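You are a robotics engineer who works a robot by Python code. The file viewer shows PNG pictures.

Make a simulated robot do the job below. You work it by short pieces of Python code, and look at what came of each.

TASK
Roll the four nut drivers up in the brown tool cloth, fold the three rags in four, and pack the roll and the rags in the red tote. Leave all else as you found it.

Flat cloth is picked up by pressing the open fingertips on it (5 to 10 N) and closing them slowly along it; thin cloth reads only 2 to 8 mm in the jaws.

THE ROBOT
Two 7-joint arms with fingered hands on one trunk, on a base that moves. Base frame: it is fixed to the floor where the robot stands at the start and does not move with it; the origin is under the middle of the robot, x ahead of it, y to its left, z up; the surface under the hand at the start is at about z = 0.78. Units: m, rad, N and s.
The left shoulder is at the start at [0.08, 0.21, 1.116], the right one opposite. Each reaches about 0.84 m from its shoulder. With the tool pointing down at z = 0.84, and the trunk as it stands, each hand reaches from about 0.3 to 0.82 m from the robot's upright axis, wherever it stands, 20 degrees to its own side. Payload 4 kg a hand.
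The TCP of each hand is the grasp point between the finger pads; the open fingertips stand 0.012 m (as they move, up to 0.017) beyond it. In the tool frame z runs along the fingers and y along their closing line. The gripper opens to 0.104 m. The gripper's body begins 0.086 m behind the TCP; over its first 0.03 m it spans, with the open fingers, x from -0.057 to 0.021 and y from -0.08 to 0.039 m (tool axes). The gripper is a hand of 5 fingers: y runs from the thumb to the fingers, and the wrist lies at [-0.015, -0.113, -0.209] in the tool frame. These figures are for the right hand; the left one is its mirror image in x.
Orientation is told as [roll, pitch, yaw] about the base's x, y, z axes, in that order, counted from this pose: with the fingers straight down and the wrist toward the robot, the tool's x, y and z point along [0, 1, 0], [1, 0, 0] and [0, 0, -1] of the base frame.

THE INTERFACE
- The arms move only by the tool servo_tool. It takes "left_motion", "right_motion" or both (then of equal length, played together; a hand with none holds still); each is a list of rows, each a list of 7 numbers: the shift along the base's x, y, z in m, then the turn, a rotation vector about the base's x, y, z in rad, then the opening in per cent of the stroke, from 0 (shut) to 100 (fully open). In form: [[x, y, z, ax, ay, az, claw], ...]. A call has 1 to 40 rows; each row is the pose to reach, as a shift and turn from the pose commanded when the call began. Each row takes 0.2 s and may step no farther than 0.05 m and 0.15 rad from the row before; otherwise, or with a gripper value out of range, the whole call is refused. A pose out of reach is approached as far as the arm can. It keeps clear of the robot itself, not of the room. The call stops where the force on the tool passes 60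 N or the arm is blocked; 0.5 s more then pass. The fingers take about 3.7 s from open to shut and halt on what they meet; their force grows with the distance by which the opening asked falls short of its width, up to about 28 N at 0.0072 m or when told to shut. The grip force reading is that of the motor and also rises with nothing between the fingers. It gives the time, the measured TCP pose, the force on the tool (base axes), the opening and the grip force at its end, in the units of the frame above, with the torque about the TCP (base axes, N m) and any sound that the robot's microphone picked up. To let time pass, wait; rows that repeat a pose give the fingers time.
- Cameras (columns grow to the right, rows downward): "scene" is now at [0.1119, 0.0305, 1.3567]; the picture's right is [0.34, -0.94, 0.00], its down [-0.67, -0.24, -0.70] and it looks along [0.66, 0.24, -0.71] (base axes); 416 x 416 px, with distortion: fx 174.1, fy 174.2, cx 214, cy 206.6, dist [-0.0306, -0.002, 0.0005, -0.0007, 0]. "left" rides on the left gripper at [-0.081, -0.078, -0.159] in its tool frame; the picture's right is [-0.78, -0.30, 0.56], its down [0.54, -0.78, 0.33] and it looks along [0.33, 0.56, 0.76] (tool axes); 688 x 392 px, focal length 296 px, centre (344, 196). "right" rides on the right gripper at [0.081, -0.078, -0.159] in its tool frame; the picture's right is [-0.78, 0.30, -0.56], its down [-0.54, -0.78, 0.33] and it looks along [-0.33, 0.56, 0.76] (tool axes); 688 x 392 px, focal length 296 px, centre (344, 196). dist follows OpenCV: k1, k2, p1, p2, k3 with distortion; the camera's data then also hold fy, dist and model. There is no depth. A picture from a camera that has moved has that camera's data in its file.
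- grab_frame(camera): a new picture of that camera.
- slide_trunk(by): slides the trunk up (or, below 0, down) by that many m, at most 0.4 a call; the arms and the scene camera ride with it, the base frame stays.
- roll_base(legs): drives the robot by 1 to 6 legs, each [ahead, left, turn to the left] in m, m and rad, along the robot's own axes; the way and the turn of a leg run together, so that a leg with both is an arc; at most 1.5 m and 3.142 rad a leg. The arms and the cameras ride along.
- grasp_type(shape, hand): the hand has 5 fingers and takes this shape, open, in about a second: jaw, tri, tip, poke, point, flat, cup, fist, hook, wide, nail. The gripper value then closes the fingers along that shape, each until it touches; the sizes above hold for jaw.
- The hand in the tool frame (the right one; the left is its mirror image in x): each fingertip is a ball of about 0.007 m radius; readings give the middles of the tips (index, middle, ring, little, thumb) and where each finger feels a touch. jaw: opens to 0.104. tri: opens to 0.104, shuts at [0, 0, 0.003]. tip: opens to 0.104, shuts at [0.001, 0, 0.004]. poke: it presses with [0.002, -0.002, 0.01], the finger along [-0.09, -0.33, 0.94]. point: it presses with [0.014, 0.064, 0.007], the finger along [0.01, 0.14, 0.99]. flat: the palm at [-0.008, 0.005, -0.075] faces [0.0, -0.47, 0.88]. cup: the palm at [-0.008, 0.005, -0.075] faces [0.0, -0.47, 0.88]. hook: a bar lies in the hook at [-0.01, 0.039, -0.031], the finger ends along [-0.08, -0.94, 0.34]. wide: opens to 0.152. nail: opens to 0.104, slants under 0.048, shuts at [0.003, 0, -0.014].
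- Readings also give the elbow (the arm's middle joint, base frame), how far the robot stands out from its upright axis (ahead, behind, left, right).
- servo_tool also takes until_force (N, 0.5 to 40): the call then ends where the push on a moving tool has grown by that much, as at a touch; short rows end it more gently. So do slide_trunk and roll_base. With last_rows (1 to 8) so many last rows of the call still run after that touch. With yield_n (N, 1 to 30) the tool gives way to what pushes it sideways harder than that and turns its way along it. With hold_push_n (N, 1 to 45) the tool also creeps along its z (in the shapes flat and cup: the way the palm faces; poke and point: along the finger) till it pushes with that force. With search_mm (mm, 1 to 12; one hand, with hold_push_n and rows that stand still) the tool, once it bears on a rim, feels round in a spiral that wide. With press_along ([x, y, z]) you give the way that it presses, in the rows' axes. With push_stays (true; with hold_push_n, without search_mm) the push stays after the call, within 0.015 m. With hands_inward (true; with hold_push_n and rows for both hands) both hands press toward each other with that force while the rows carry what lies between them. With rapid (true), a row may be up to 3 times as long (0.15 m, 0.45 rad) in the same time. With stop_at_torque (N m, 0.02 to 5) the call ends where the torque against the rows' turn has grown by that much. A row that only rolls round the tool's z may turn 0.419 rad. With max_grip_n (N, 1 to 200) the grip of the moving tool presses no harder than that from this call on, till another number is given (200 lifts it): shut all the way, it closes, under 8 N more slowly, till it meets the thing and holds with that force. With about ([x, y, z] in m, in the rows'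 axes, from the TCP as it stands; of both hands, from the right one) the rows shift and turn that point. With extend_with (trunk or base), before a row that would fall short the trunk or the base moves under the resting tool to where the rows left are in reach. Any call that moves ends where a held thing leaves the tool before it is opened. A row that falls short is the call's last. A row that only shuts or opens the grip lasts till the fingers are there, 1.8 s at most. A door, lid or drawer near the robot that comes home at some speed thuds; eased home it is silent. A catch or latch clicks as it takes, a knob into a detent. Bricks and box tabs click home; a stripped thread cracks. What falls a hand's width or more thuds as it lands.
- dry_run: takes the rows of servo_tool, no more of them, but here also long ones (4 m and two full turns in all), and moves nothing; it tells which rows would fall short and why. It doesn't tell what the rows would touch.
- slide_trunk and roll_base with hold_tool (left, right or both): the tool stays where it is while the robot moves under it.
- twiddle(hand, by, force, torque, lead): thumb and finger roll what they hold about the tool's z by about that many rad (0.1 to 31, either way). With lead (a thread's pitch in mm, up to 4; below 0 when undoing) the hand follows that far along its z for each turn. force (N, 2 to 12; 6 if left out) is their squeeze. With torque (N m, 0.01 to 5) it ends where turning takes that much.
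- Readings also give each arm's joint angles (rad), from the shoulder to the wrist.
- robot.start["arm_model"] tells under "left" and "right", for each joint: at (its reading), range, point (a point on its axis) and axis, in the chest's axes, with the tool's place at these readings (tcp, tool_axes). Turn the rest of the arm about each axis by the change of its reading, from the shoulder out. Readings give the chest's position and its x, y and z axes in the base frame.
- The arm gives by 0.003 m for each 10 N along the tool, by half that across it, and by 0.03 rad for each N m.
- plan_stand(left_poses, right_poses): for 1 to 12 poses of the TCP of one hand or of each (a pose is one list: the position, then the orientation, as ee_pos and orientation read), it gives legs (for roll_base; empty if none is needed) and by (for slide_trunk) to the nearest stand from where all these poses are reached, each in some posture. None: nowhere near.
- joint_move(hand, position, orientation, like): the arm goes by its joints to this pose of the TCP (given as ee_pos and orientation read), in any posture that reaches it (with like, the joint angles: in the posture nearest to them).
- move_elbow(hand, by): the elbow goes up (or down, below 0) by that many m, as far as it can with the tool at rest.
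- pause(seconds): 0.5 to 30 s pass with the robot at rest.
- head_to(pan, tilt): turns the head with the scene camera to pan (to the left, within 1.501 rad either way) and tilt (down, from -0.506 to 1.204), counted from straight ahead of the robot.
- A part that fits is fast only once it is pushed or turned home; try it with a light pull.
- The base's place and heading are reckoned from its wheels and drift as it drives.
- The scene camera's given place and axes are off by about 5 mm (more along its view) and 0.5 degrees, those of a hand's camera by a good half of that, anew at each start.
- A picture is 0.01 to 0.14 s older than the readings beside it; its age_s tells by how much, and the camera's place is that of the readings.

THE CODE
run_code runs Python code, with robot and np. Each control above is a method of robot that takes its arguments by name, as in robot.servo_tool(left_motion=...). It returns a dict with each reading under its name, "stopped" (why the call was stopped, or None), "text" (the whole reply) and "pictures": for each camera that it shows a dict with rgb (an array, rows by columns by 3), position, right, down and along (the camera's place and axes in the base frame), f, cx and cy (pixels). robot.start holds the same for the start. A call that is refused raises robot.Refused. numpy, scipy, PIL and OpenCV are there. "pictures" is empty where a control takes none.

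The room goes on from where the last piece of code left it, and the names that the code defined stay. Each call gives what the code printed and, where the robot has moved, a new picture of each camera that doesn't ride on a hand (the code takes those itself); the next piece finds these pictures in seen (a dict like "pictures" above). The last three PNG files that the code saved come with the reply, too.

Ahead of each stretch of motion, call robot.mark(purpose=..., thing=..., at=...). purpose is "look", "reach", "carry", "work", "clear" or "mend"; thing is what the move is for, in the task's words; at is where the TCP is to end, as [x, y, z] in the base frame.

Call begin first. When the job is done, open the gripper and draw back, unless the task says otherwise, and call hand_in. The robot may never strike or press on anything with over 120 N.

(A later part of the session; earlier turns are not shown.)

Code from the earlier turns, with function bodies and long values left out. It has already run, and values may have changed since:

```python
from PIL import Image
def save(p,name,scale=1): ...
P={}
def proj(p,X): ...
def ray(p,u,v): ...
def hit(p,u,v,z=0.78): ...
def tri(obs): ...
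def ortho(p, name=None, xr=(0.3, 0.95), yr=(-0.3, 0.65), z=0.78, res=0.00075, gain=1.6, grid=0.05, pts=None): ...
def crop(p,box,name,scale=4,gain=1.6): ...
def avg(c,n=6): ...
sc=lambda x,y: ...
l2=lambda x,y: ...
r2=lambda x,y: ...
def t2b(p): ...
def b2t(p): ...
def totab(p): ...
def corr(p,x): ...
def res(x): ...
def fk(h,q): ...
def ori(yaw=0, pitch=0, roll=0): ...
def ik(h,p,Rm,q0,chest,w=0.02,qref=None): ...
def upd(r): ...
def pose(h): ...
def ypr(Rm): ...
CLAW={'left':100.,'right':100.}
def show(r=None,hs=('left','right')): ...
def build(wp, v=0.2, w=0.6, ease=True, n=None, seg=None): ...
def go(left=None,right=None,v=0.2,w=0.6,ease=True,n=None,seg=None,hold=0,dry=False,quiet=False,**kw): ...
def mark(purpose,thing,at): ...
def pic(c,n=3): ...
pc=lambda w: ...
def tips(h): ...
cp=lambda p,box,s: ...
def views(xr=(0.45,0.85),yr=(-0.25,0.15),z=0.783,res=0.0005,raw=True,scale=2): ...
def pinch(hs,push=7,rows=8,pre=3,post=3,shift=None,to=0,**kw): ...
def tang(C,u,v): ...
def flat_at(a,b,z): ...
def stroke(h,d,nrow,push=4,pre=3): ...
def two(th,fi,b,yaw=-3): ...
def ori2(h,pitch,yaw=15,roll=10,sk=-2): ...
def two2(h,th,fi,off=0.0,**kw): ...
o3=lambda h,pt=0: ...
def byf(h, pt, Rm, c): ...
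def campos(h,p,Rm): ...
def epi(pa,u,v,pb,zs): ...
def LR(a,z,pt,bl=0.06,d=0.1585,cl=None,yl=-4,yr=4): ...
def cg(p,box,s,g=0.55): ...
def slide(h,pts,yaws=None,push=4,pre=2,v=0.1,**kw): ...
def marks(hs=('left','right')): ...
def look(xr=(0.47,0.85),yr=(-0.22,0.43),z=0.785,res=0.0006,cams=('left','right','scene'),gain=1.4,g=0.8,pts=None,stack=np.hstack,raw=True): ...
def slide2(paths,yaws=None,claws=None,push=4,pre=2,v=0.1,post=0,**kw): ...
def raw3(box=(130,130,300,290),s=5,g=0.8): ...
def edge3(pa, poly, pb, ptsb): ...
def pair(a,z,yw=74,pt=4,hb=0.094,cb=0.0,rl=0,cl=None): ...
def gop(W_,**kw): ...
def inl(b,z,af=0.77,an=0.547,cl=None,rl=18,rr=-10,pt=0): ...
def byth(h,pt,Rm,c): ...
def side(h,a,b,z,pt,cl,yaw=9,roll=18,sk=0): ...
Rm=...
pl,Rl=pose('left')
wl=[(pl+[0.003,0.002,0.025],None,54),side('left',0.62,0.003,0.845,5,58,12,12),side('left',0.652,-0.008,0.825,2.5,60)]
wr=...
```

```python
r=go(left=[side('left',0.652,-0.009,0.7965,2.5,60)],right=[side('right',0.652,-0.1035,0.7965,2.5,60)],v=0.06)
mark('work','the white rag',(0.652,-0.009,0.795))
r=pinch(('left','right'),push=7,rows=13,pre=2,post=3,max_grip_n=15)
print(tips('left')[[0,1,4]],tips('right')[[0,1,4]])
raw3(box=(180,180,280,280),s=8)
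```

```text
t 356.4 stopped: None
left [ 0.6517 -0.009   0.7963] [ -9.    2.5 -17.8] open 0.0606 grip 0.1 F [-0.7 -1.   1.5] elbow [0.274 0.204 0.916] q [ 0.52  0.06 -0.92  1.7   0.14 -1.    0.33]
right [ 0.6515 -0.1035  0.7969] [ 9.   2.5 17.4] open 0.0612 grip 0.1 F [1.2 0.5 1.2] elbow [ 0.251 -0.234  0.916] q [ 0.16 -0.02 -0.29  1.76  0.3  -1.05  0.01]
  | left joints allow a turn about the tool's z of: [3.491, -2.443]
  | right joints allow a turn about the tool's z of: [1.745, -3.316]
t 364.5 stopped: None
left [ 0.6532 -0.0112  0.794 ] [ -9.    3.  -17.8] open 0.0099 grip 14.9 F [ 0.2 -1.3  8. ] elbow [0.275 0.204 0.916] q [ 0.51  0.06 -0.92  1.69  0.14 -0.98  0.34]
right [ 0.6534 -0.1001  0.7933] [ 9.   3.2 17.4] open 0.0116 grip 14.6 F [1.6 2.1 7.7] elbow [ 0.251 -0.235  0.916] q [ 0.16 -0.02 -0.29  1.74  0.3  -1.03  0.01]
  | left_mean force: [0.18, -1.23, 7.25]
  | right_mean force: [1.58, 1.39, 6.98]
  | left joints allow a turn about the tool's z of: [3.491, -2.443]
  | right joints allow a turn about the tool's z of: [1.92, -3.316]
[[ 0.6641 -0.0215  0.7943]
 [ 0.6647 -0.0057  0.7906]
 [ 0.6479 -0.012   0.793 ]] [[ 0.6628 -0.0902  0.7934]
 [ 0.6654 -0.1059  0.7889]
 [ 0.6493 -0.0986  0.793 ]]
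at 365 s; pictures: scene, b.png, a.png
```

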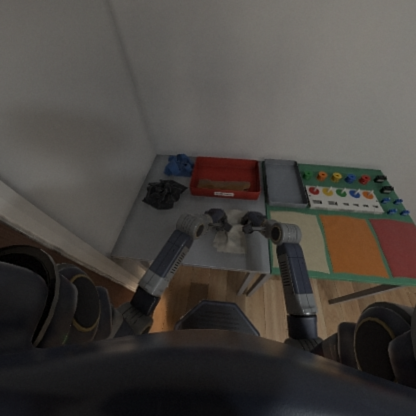

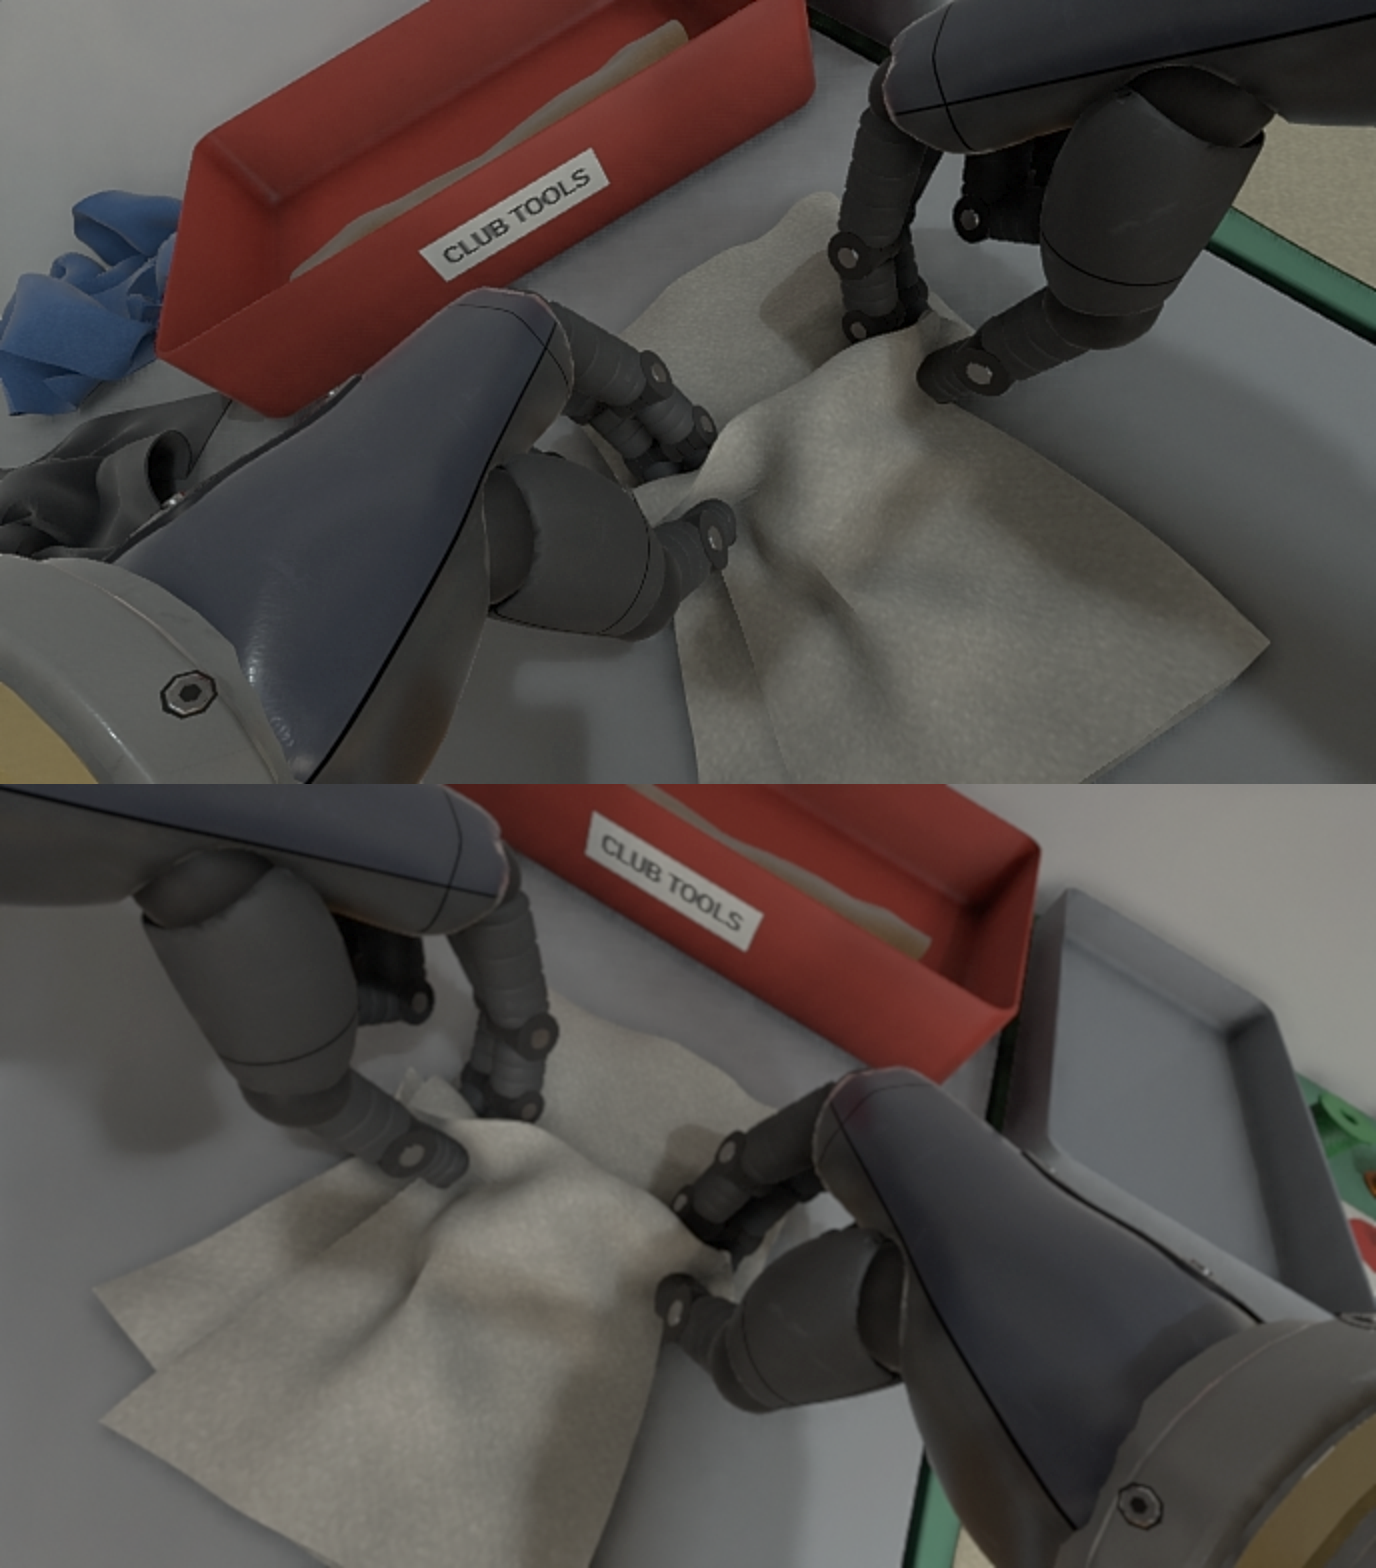

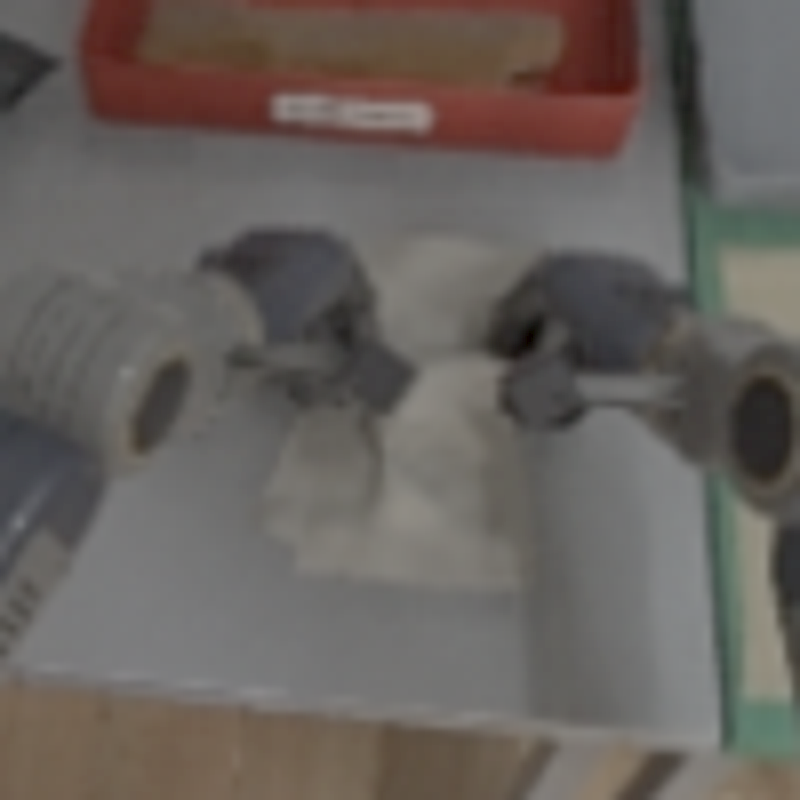

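```python
def sb(a,cb,z,pt,hb=0.051,cl=None,yaw=9,roll=18):
    return side('left',a,cb+hb,z,pt,cl,yaw,roll),side('right',a,cb-hb,z,pt,cl,yaw,roll)
mark('work','the white rag',(0.66,-0.005,0.93))
r=gop([sb(0.653,-0.056,0.83,3,0.049,roll=17),sb(0.665,-0.058,0.935,4,0.051,roll=16)],v=0.1,hold=1)
raw3(box=(180,160,290,270),s=8)
r=gop([sb(0.78,-0.07,0.97,10,roll=16),sb(0.91,-0.085,0.97,22,roll=16),sb(1.0,-0.088,0.95,32,roll=16),sb(1.015,-0.088,0.90,34,roll=16)],v=0.16,dry=True)
```

```text
t 366.7 stopped: None
left [ 0.6631 -0.0095  0.9306] [ -9.3   3.7 -15.3] open 0.0075 grip 14.8 F [-0.5 -8.1 -0.7] elbow [0.372 0.237 0.935] q [ 0.34  0.41 -0.87  1.94  0.22 -1.44  0.58]
right [ 0.6623 -0.1077  0.9305] [ 9.4  3.  15.7] open 0.007 grip 15.2 F [ 0.9  6.6 -1.7] elbow [ 0.332 -0.246  0.92 ] q [ 0.13  0.25 -0.29  2.    0.28 -1.52  0.19]
  | left joints allow a turn about the tool's z of: [3.665, -0.873]
  | right joints allow a turn about the tool's z of: [1.047, -3.665]
14 rows; every row is in reach
left fingertips at the last pose, as now bent (base frame): [[1.011, 0.178, 0.905], [1.01, 0.196, 0.902], [0.962, 0.222, 0.948], [0.958, 0.234, 0.949], [0.996, 0.185, 0.897]]
right fingertips at the last pose, as now bent (base frame): [[1.028, 0.096, 0.904], [1.035, 0.078, 0.901], [1.002, 0.035, 0.948], [1.005, 0.022, 0.949], [1.018, 0.083, 0.898]]
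at 368 s; pictures: scene, b.png, a.png
```

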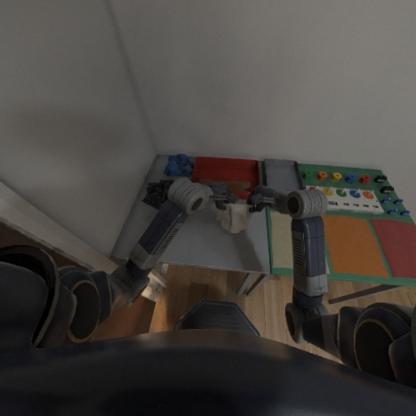

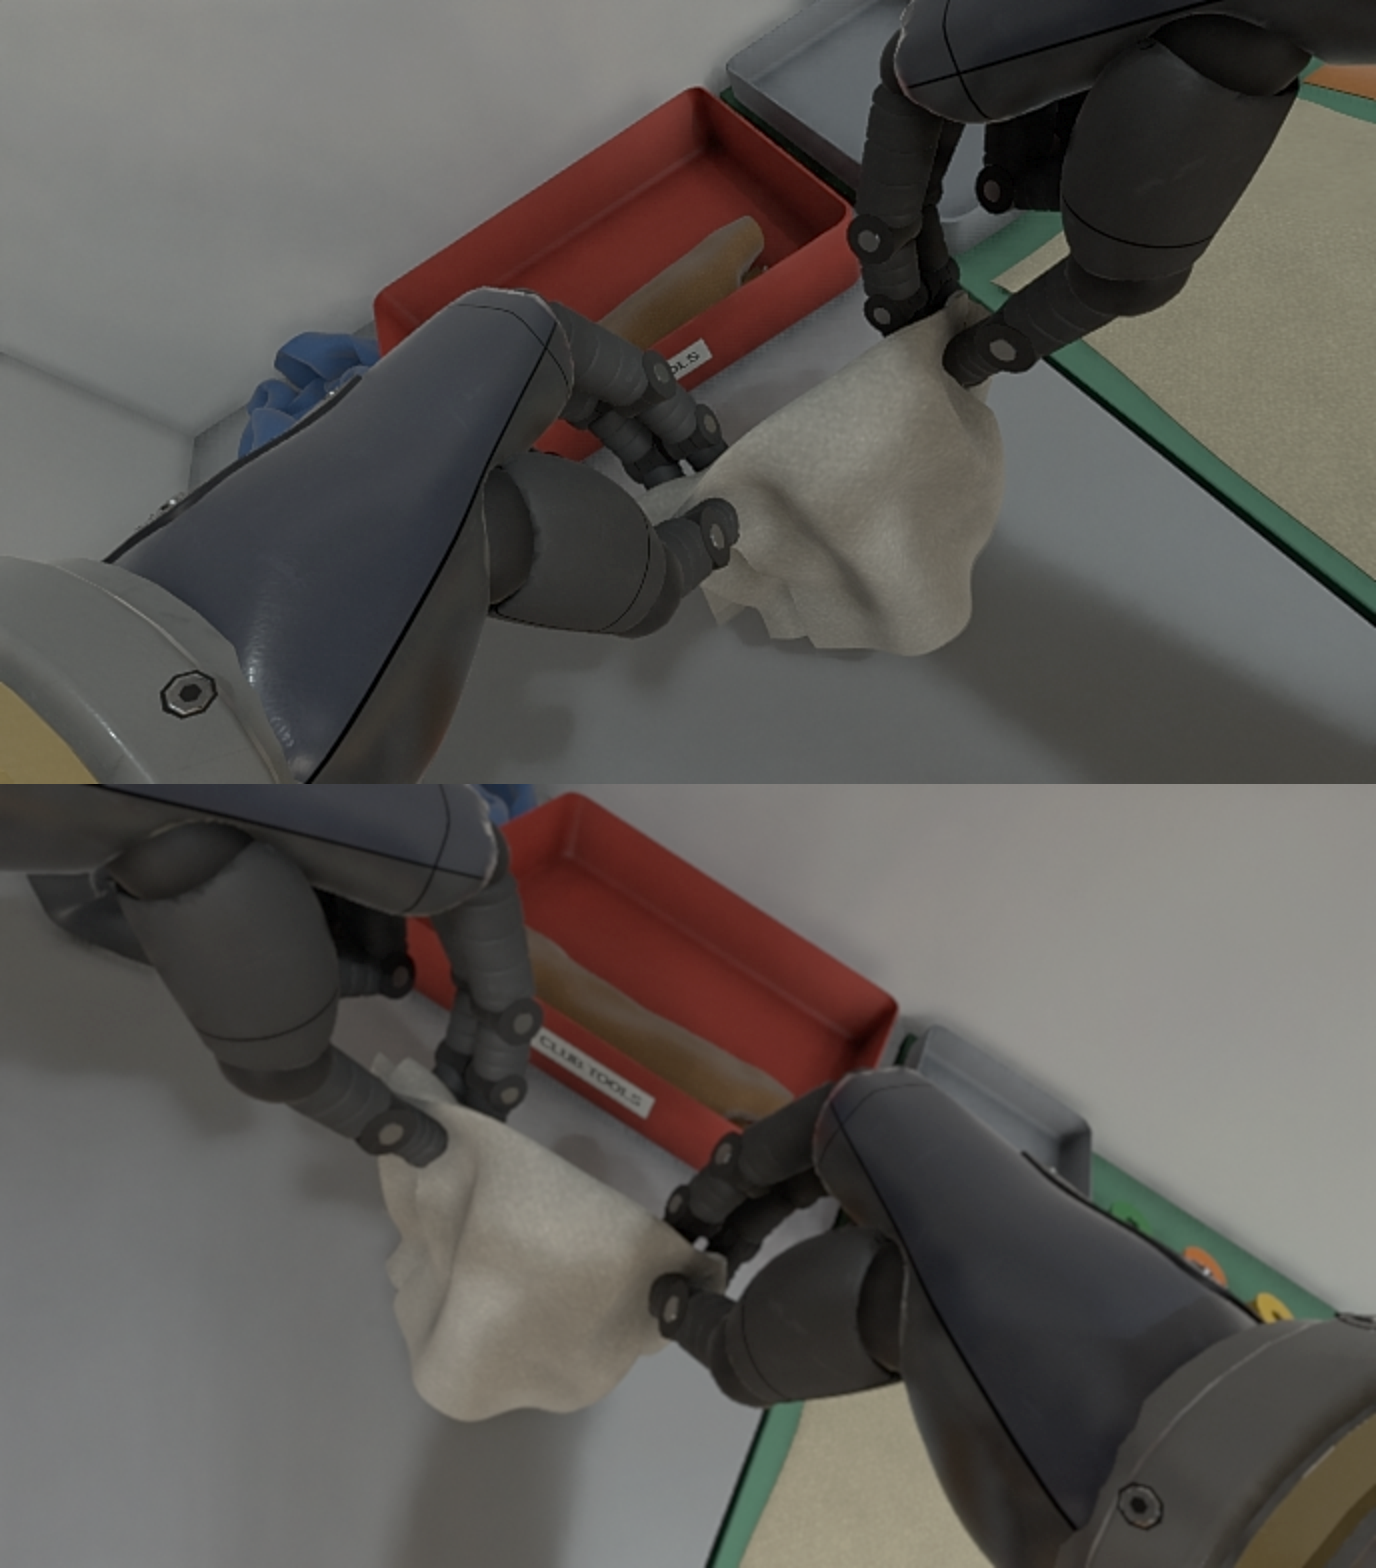

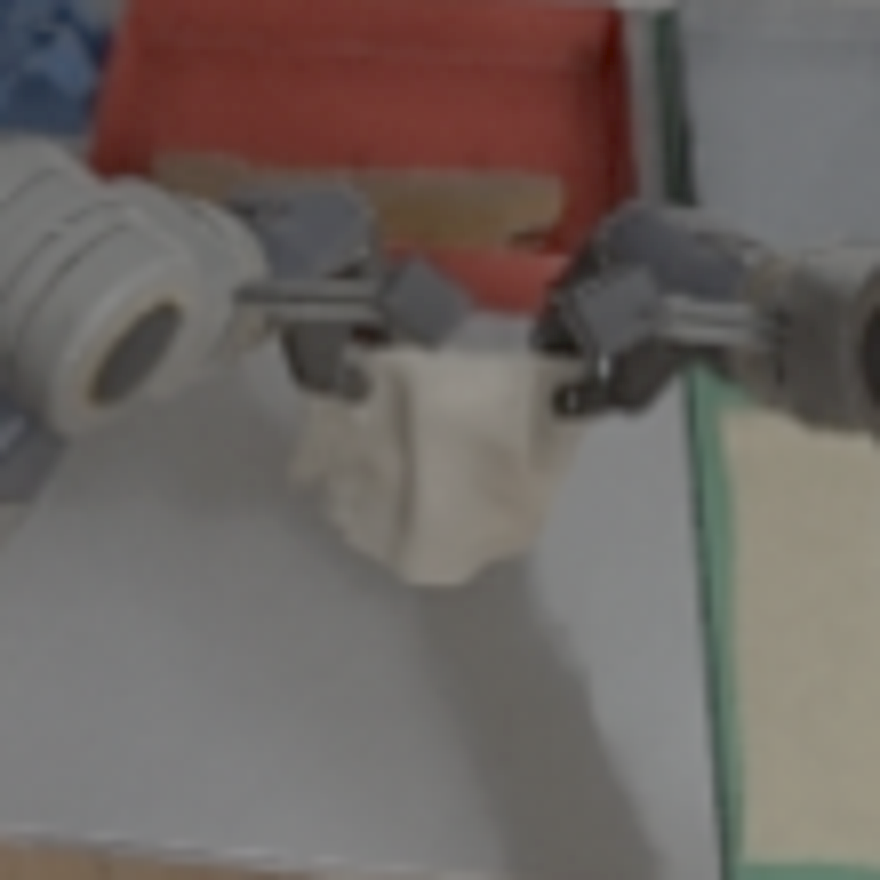

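```python
mark('carry','the white rag',(0.94,-0.04,0.815))
r=gop([sb(0.78,-0.07,0.97,10,0.0475,roll=17),sb(0.91,-0.083,0.97,22,0.0475,roll=17),sb(1.0,-0.085,0.95,32,0.0475,roll=17),sb(1.017,-0.085,0.912,34,0.0475,roll=17)],v=0.16,hold=1)
raw3(box=(190,130,300,240),s=8)
```

```text
t 373.0 stopped: None
left [ 1.0196 -0.0372  0.9112] [-10.5  33.1 -11.2] open 0.0078 grip 14.8 F [-1.2 -2.5  0.5] elbow [0.535 0.118 1.079] q [-0.25  1.16  0.15  0.15  0.87 -0.14 -0.88]
right [ 1.019  -0.1337  0.9101] [10.4 33.7 10.9] open 0.0067 grip 15.2 F [1.7 5.  0.3] elbow [ 0.522 -0.241  1.041] q [ 0.02  1.02 -0.15  0.42  1.12 -0.34 -0.89]
  | left joints allow a turn about the tool's z of: [0.0, 0.0]
  | right joints allow a turn about the tool's z of: [0.0, 0.0]
at 373 s; pictures: scene, b.png, a.png
```

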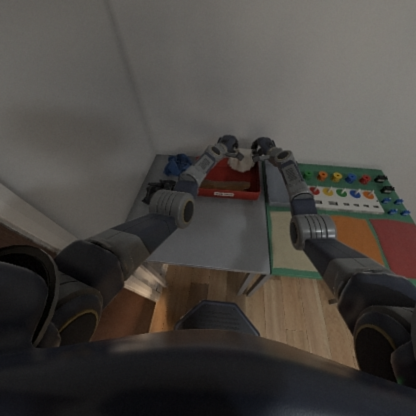

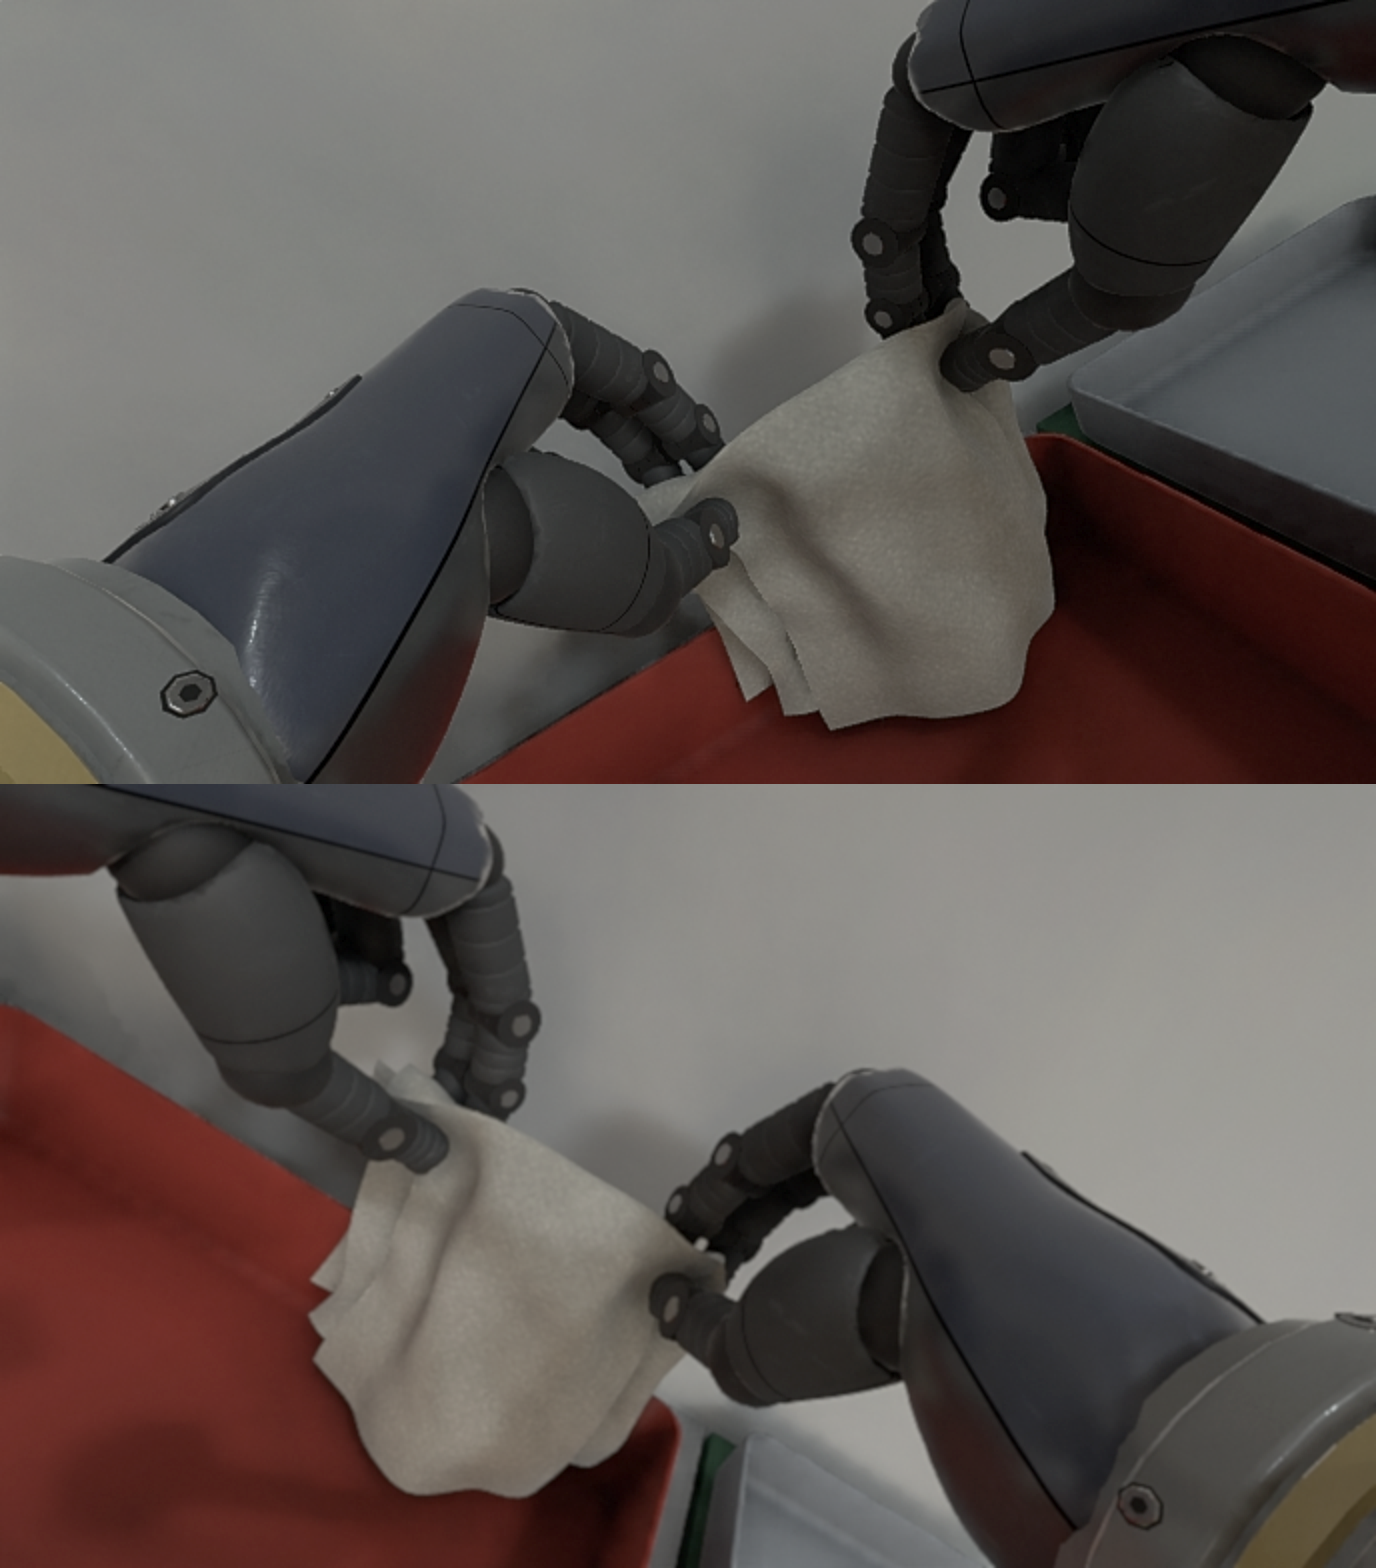

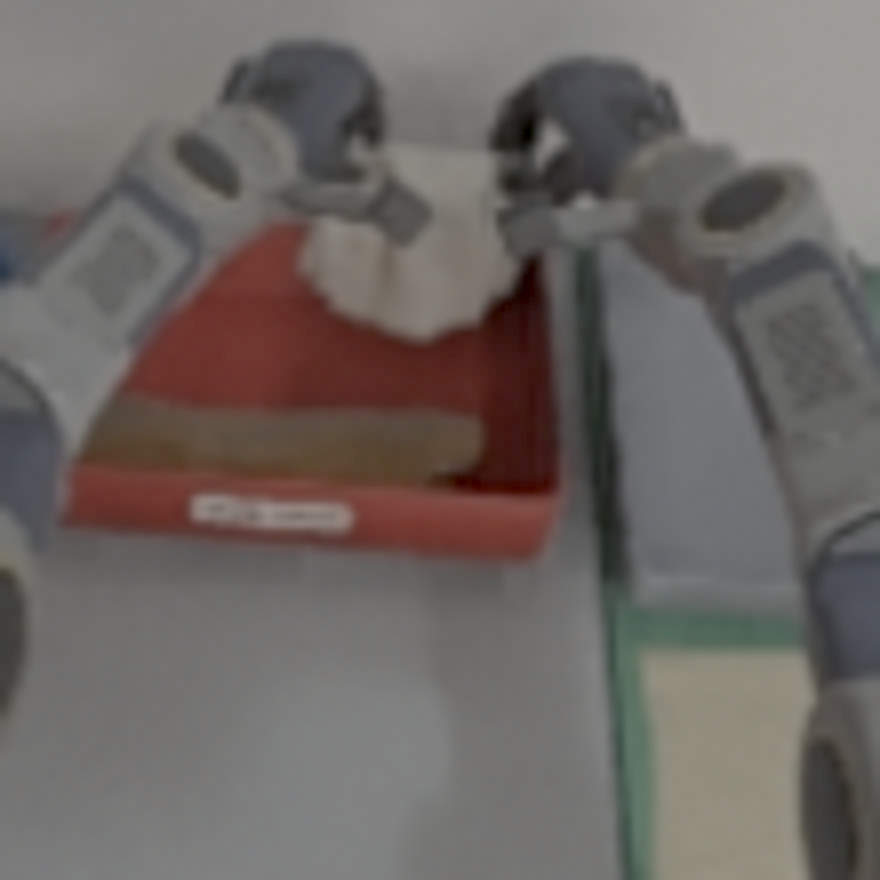

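```python
print(pose('left'),pose('right'),CLAW)
```

```text
(array([ 1.0196, -0.0372,  0.9112]), array([[ 0.2828,  0.8235,  0.4917],
       [ 0.9454, -0.1526, -0.2882],
       [-0.1623,  0.5463, -0.8217]])) (array([ 1.019 , -0.1337,  0.9101]), array([[-0.2806,  0.8183,  0.5016],
       [ 0.9469,  0.1505,  0.2842],
       [ 0.1571,  0.5547, -0.8171]])) {'left': 0.0, 'right': 0.0}
at 373 s; pictures: none, as the robot has not moved
```

```python
for c in('scene','left','right'): pic(c)
Image.fromarray(np.vstack([cg(P[c],(0,0,688,392),2,0.8) for c in('left','right')])).save('b.png')
Image.fromarray(cg(P['scene'],(0,0,416,416),3,0.8)).save('a.png')
```

```text
at 373 s; pictures: b.png, a.png
```

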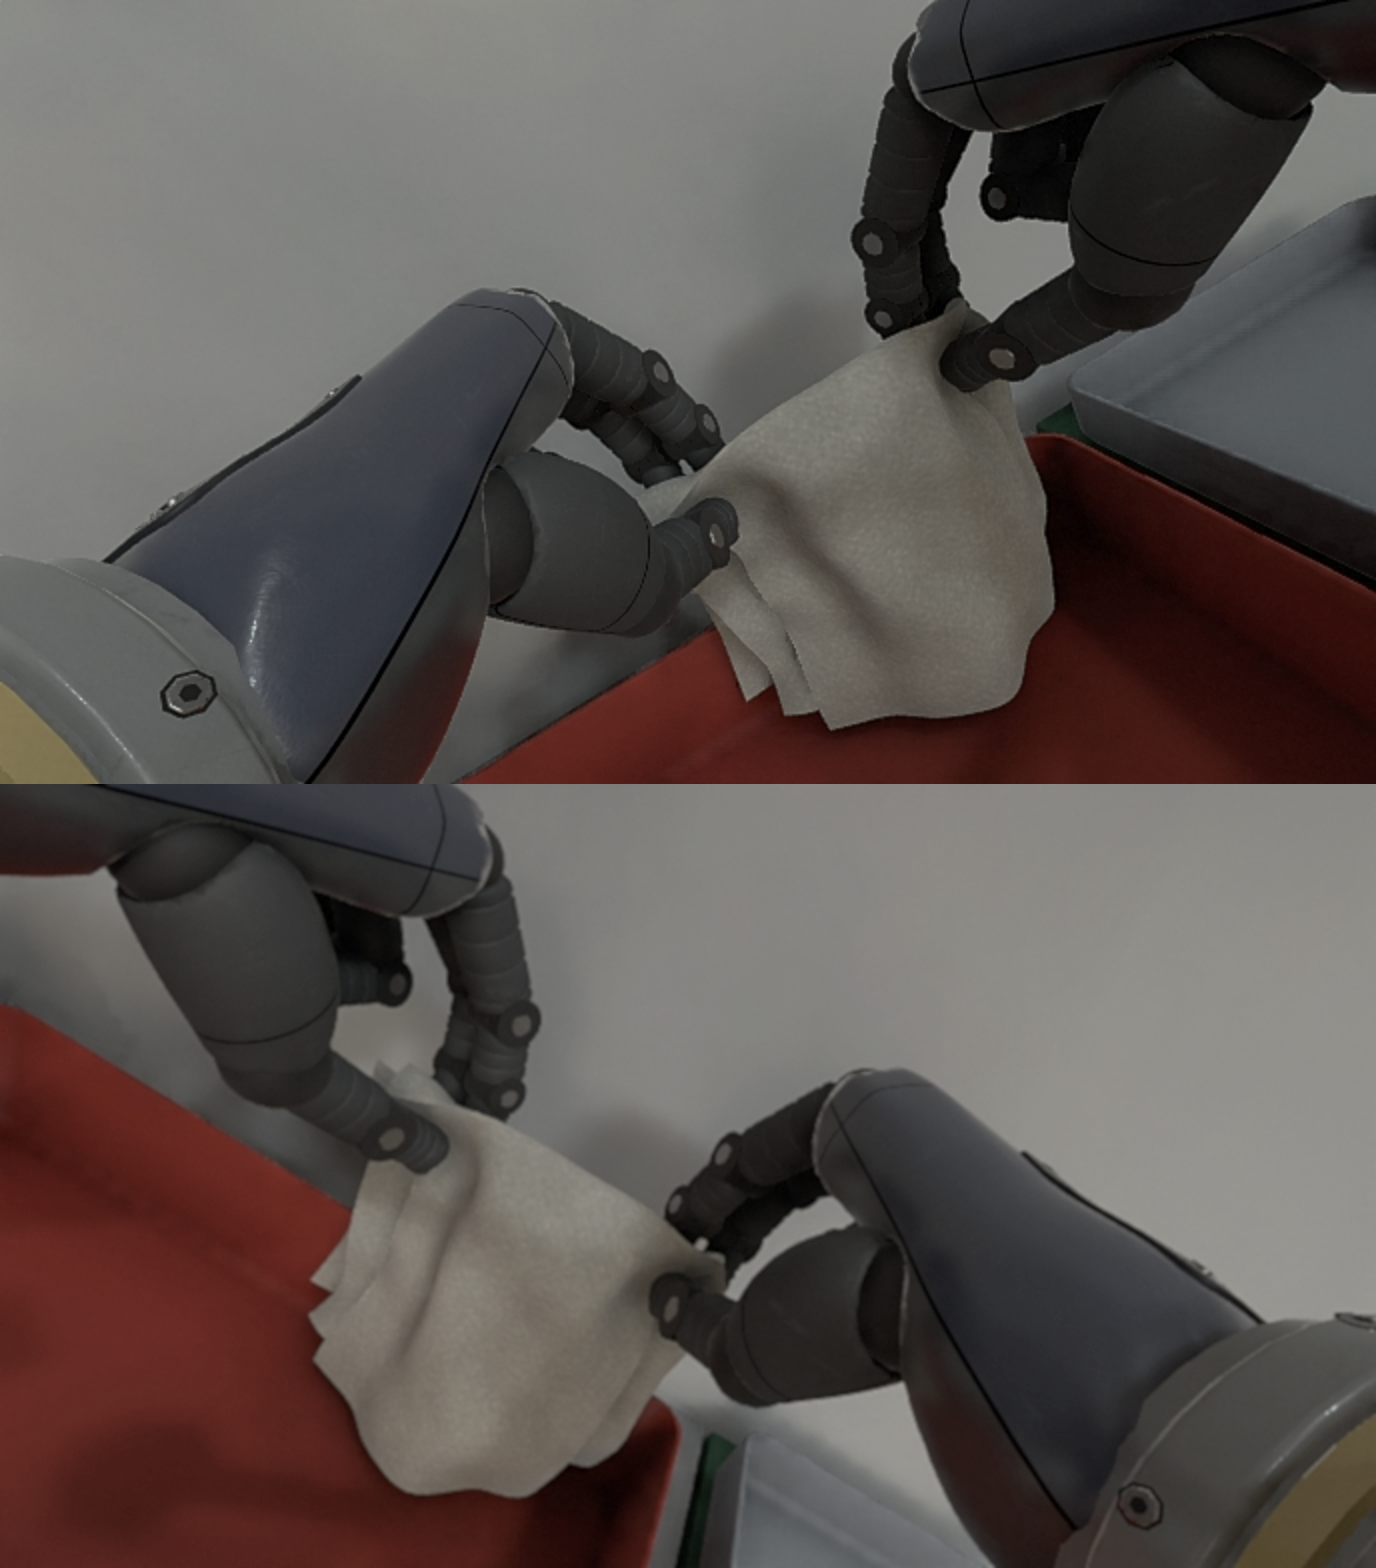

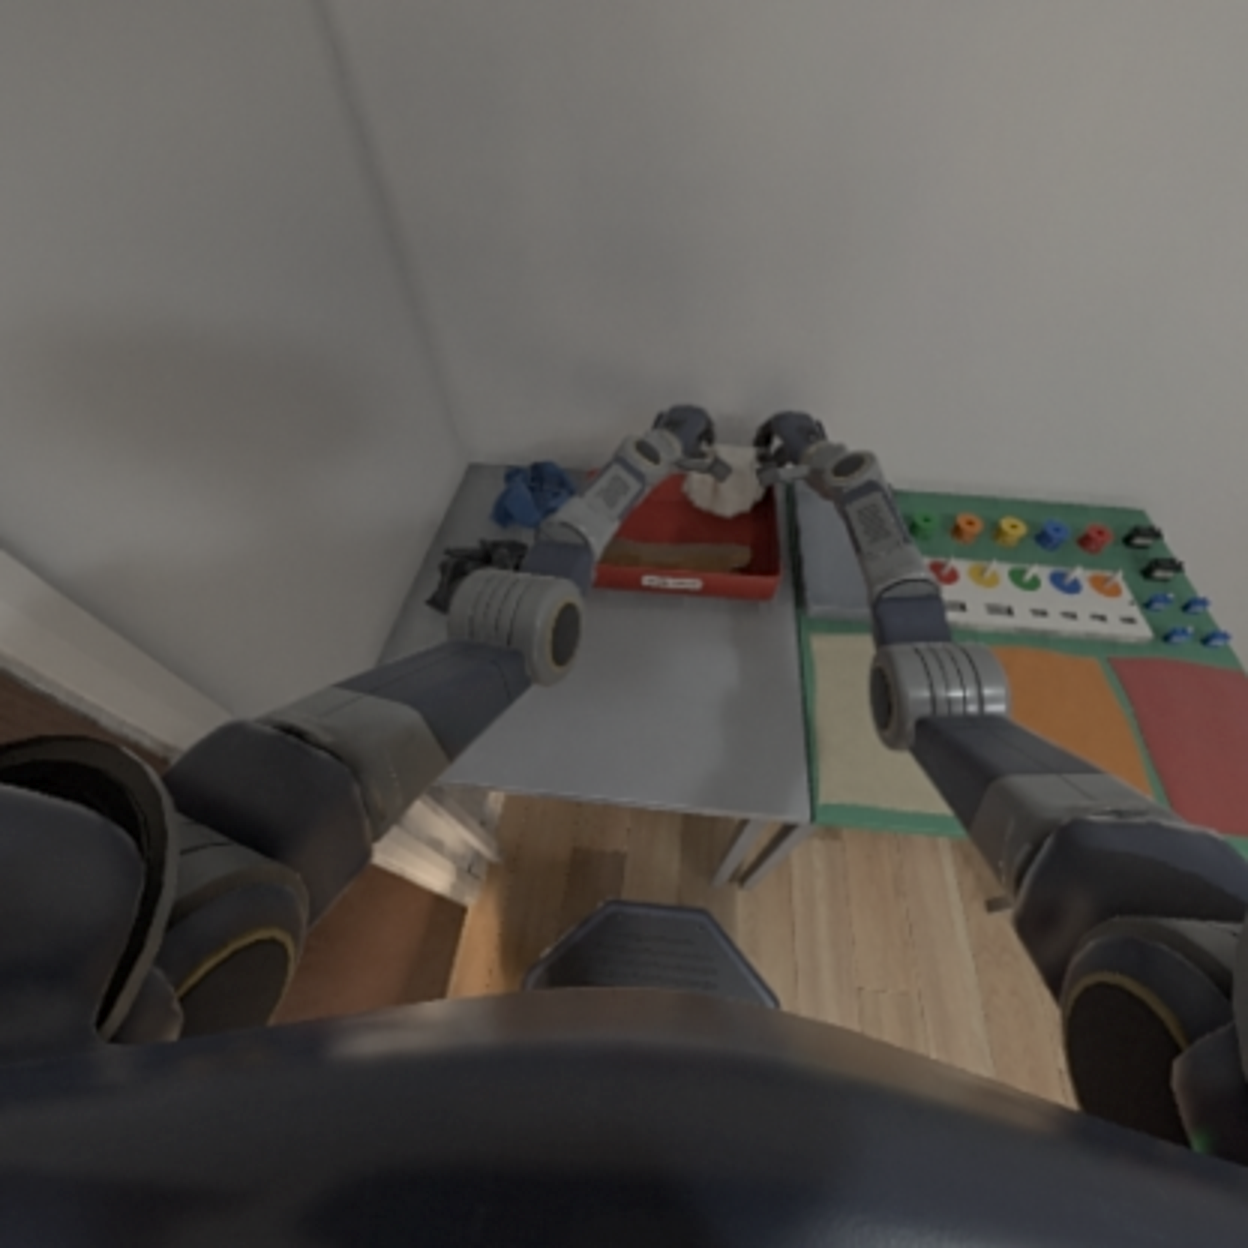

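```python
mark('carry','the white rag',[0.94,-0.085,0.82])
gop([sb(1.01,-0.085,0.897,34,0.0475,roll=17), sb(0.975,-0.085,0.872,31,0.0475,roll=17), sb(0.955,-0.085,0.85,25,0.0475,roll=17)],v=0.06)
for c in('left','right'): pic(c)
Image.fromarray(np.vstack([cg(P[c],(0,0,688,392),2,0.8) for c in('left','right')])).save('b.png')
```

```text
t 375.3 stopped: None
left [ 0.9536 -0.0359  0.8501] [ -9.8  24.8 -12.7] open 0.0078 grip 14.9 F [ 0.1 -4.5 -0.7] elbow [0.479 0.102 1.011] q [-0.37  0.88  0.37  0.57  0.22 -0.37 -0.34]
right [ 0.9539 -0.1326  0.8511] [10.  24.9 12.7] open 0.0067 grip 14.8 F [2.  6.7 0. ] elbow [ 0.477 -0.25   0.991] q [ 0.07  0.79 -0.22  0.71  0.75 -0.48 -0.45]
  | left joints allow a turn about the tool's z of: [0.524, 0.0]
  | right joints allow a turn about the tool's z of: [0.0, -0.698]
at 375 s; pictures: scene, b.png
```

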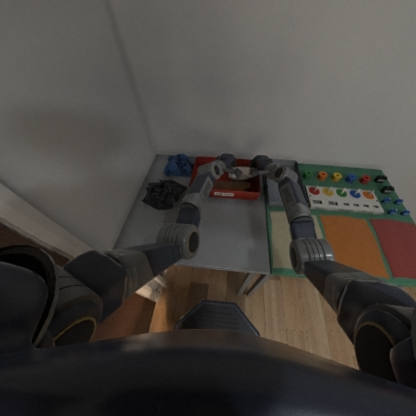

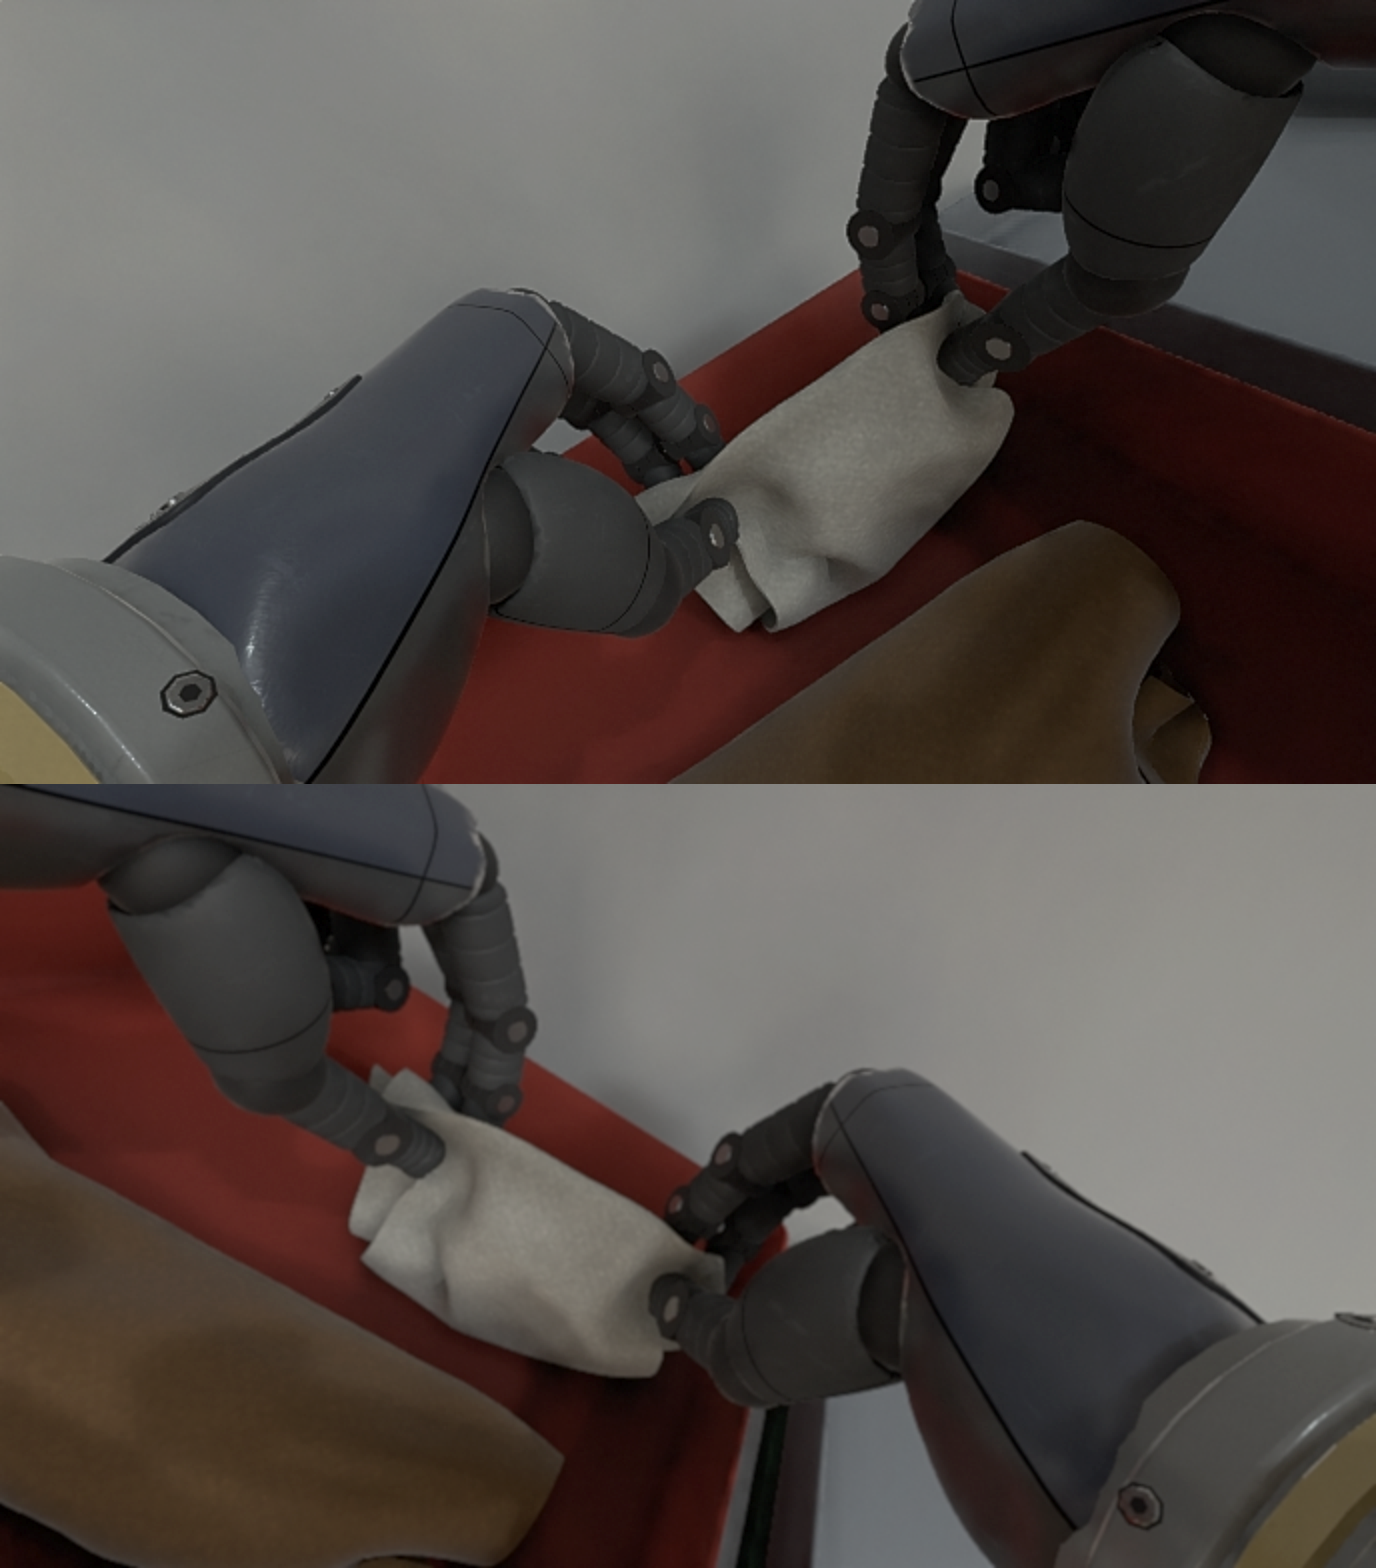

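```python
gop([sb(0.938,-0.085,0.835,17,0.047,roll=17), sb(0.932,-0.085,0.821,7,0.046,roll=17)],v=0.06)
for c in('left','right'): pic(c)
Image.fromarray(np.vstack([cg(P[c],(0,0,688,392),2,0.8) for c in('left','right')])).save('b.png')
```

```text
t 377.5 stopped: None
left [ 0.9323 -0.0385  0.8219] [ -9.1   7.1 -15.7] open 0.0078 grip 15.2 F [-0.3 -1.5  0.3] elbow [0.511 0.102 1.048] q [-0.32  1.04  0.39  0.35  0.02 -0.6  -0.11]
right [ 0.932  -0.132   0.8217] [ 8.8  7.  15.9] open 0.0067 grip 14.7 F [1.8 0.9 0.2] elbow [ 0.505 -0.248  1.02 ] q [ 0.05  0.92 -0.22  0.55  0.61 -0.73 -0.22]
  | left joints allow a turn about the tool's z of: [0.349, -0.524]
  | right joints allow a turn about the tool's z of: [1.047, -0.349]
at 378 s; pictures: scene, b.png
```

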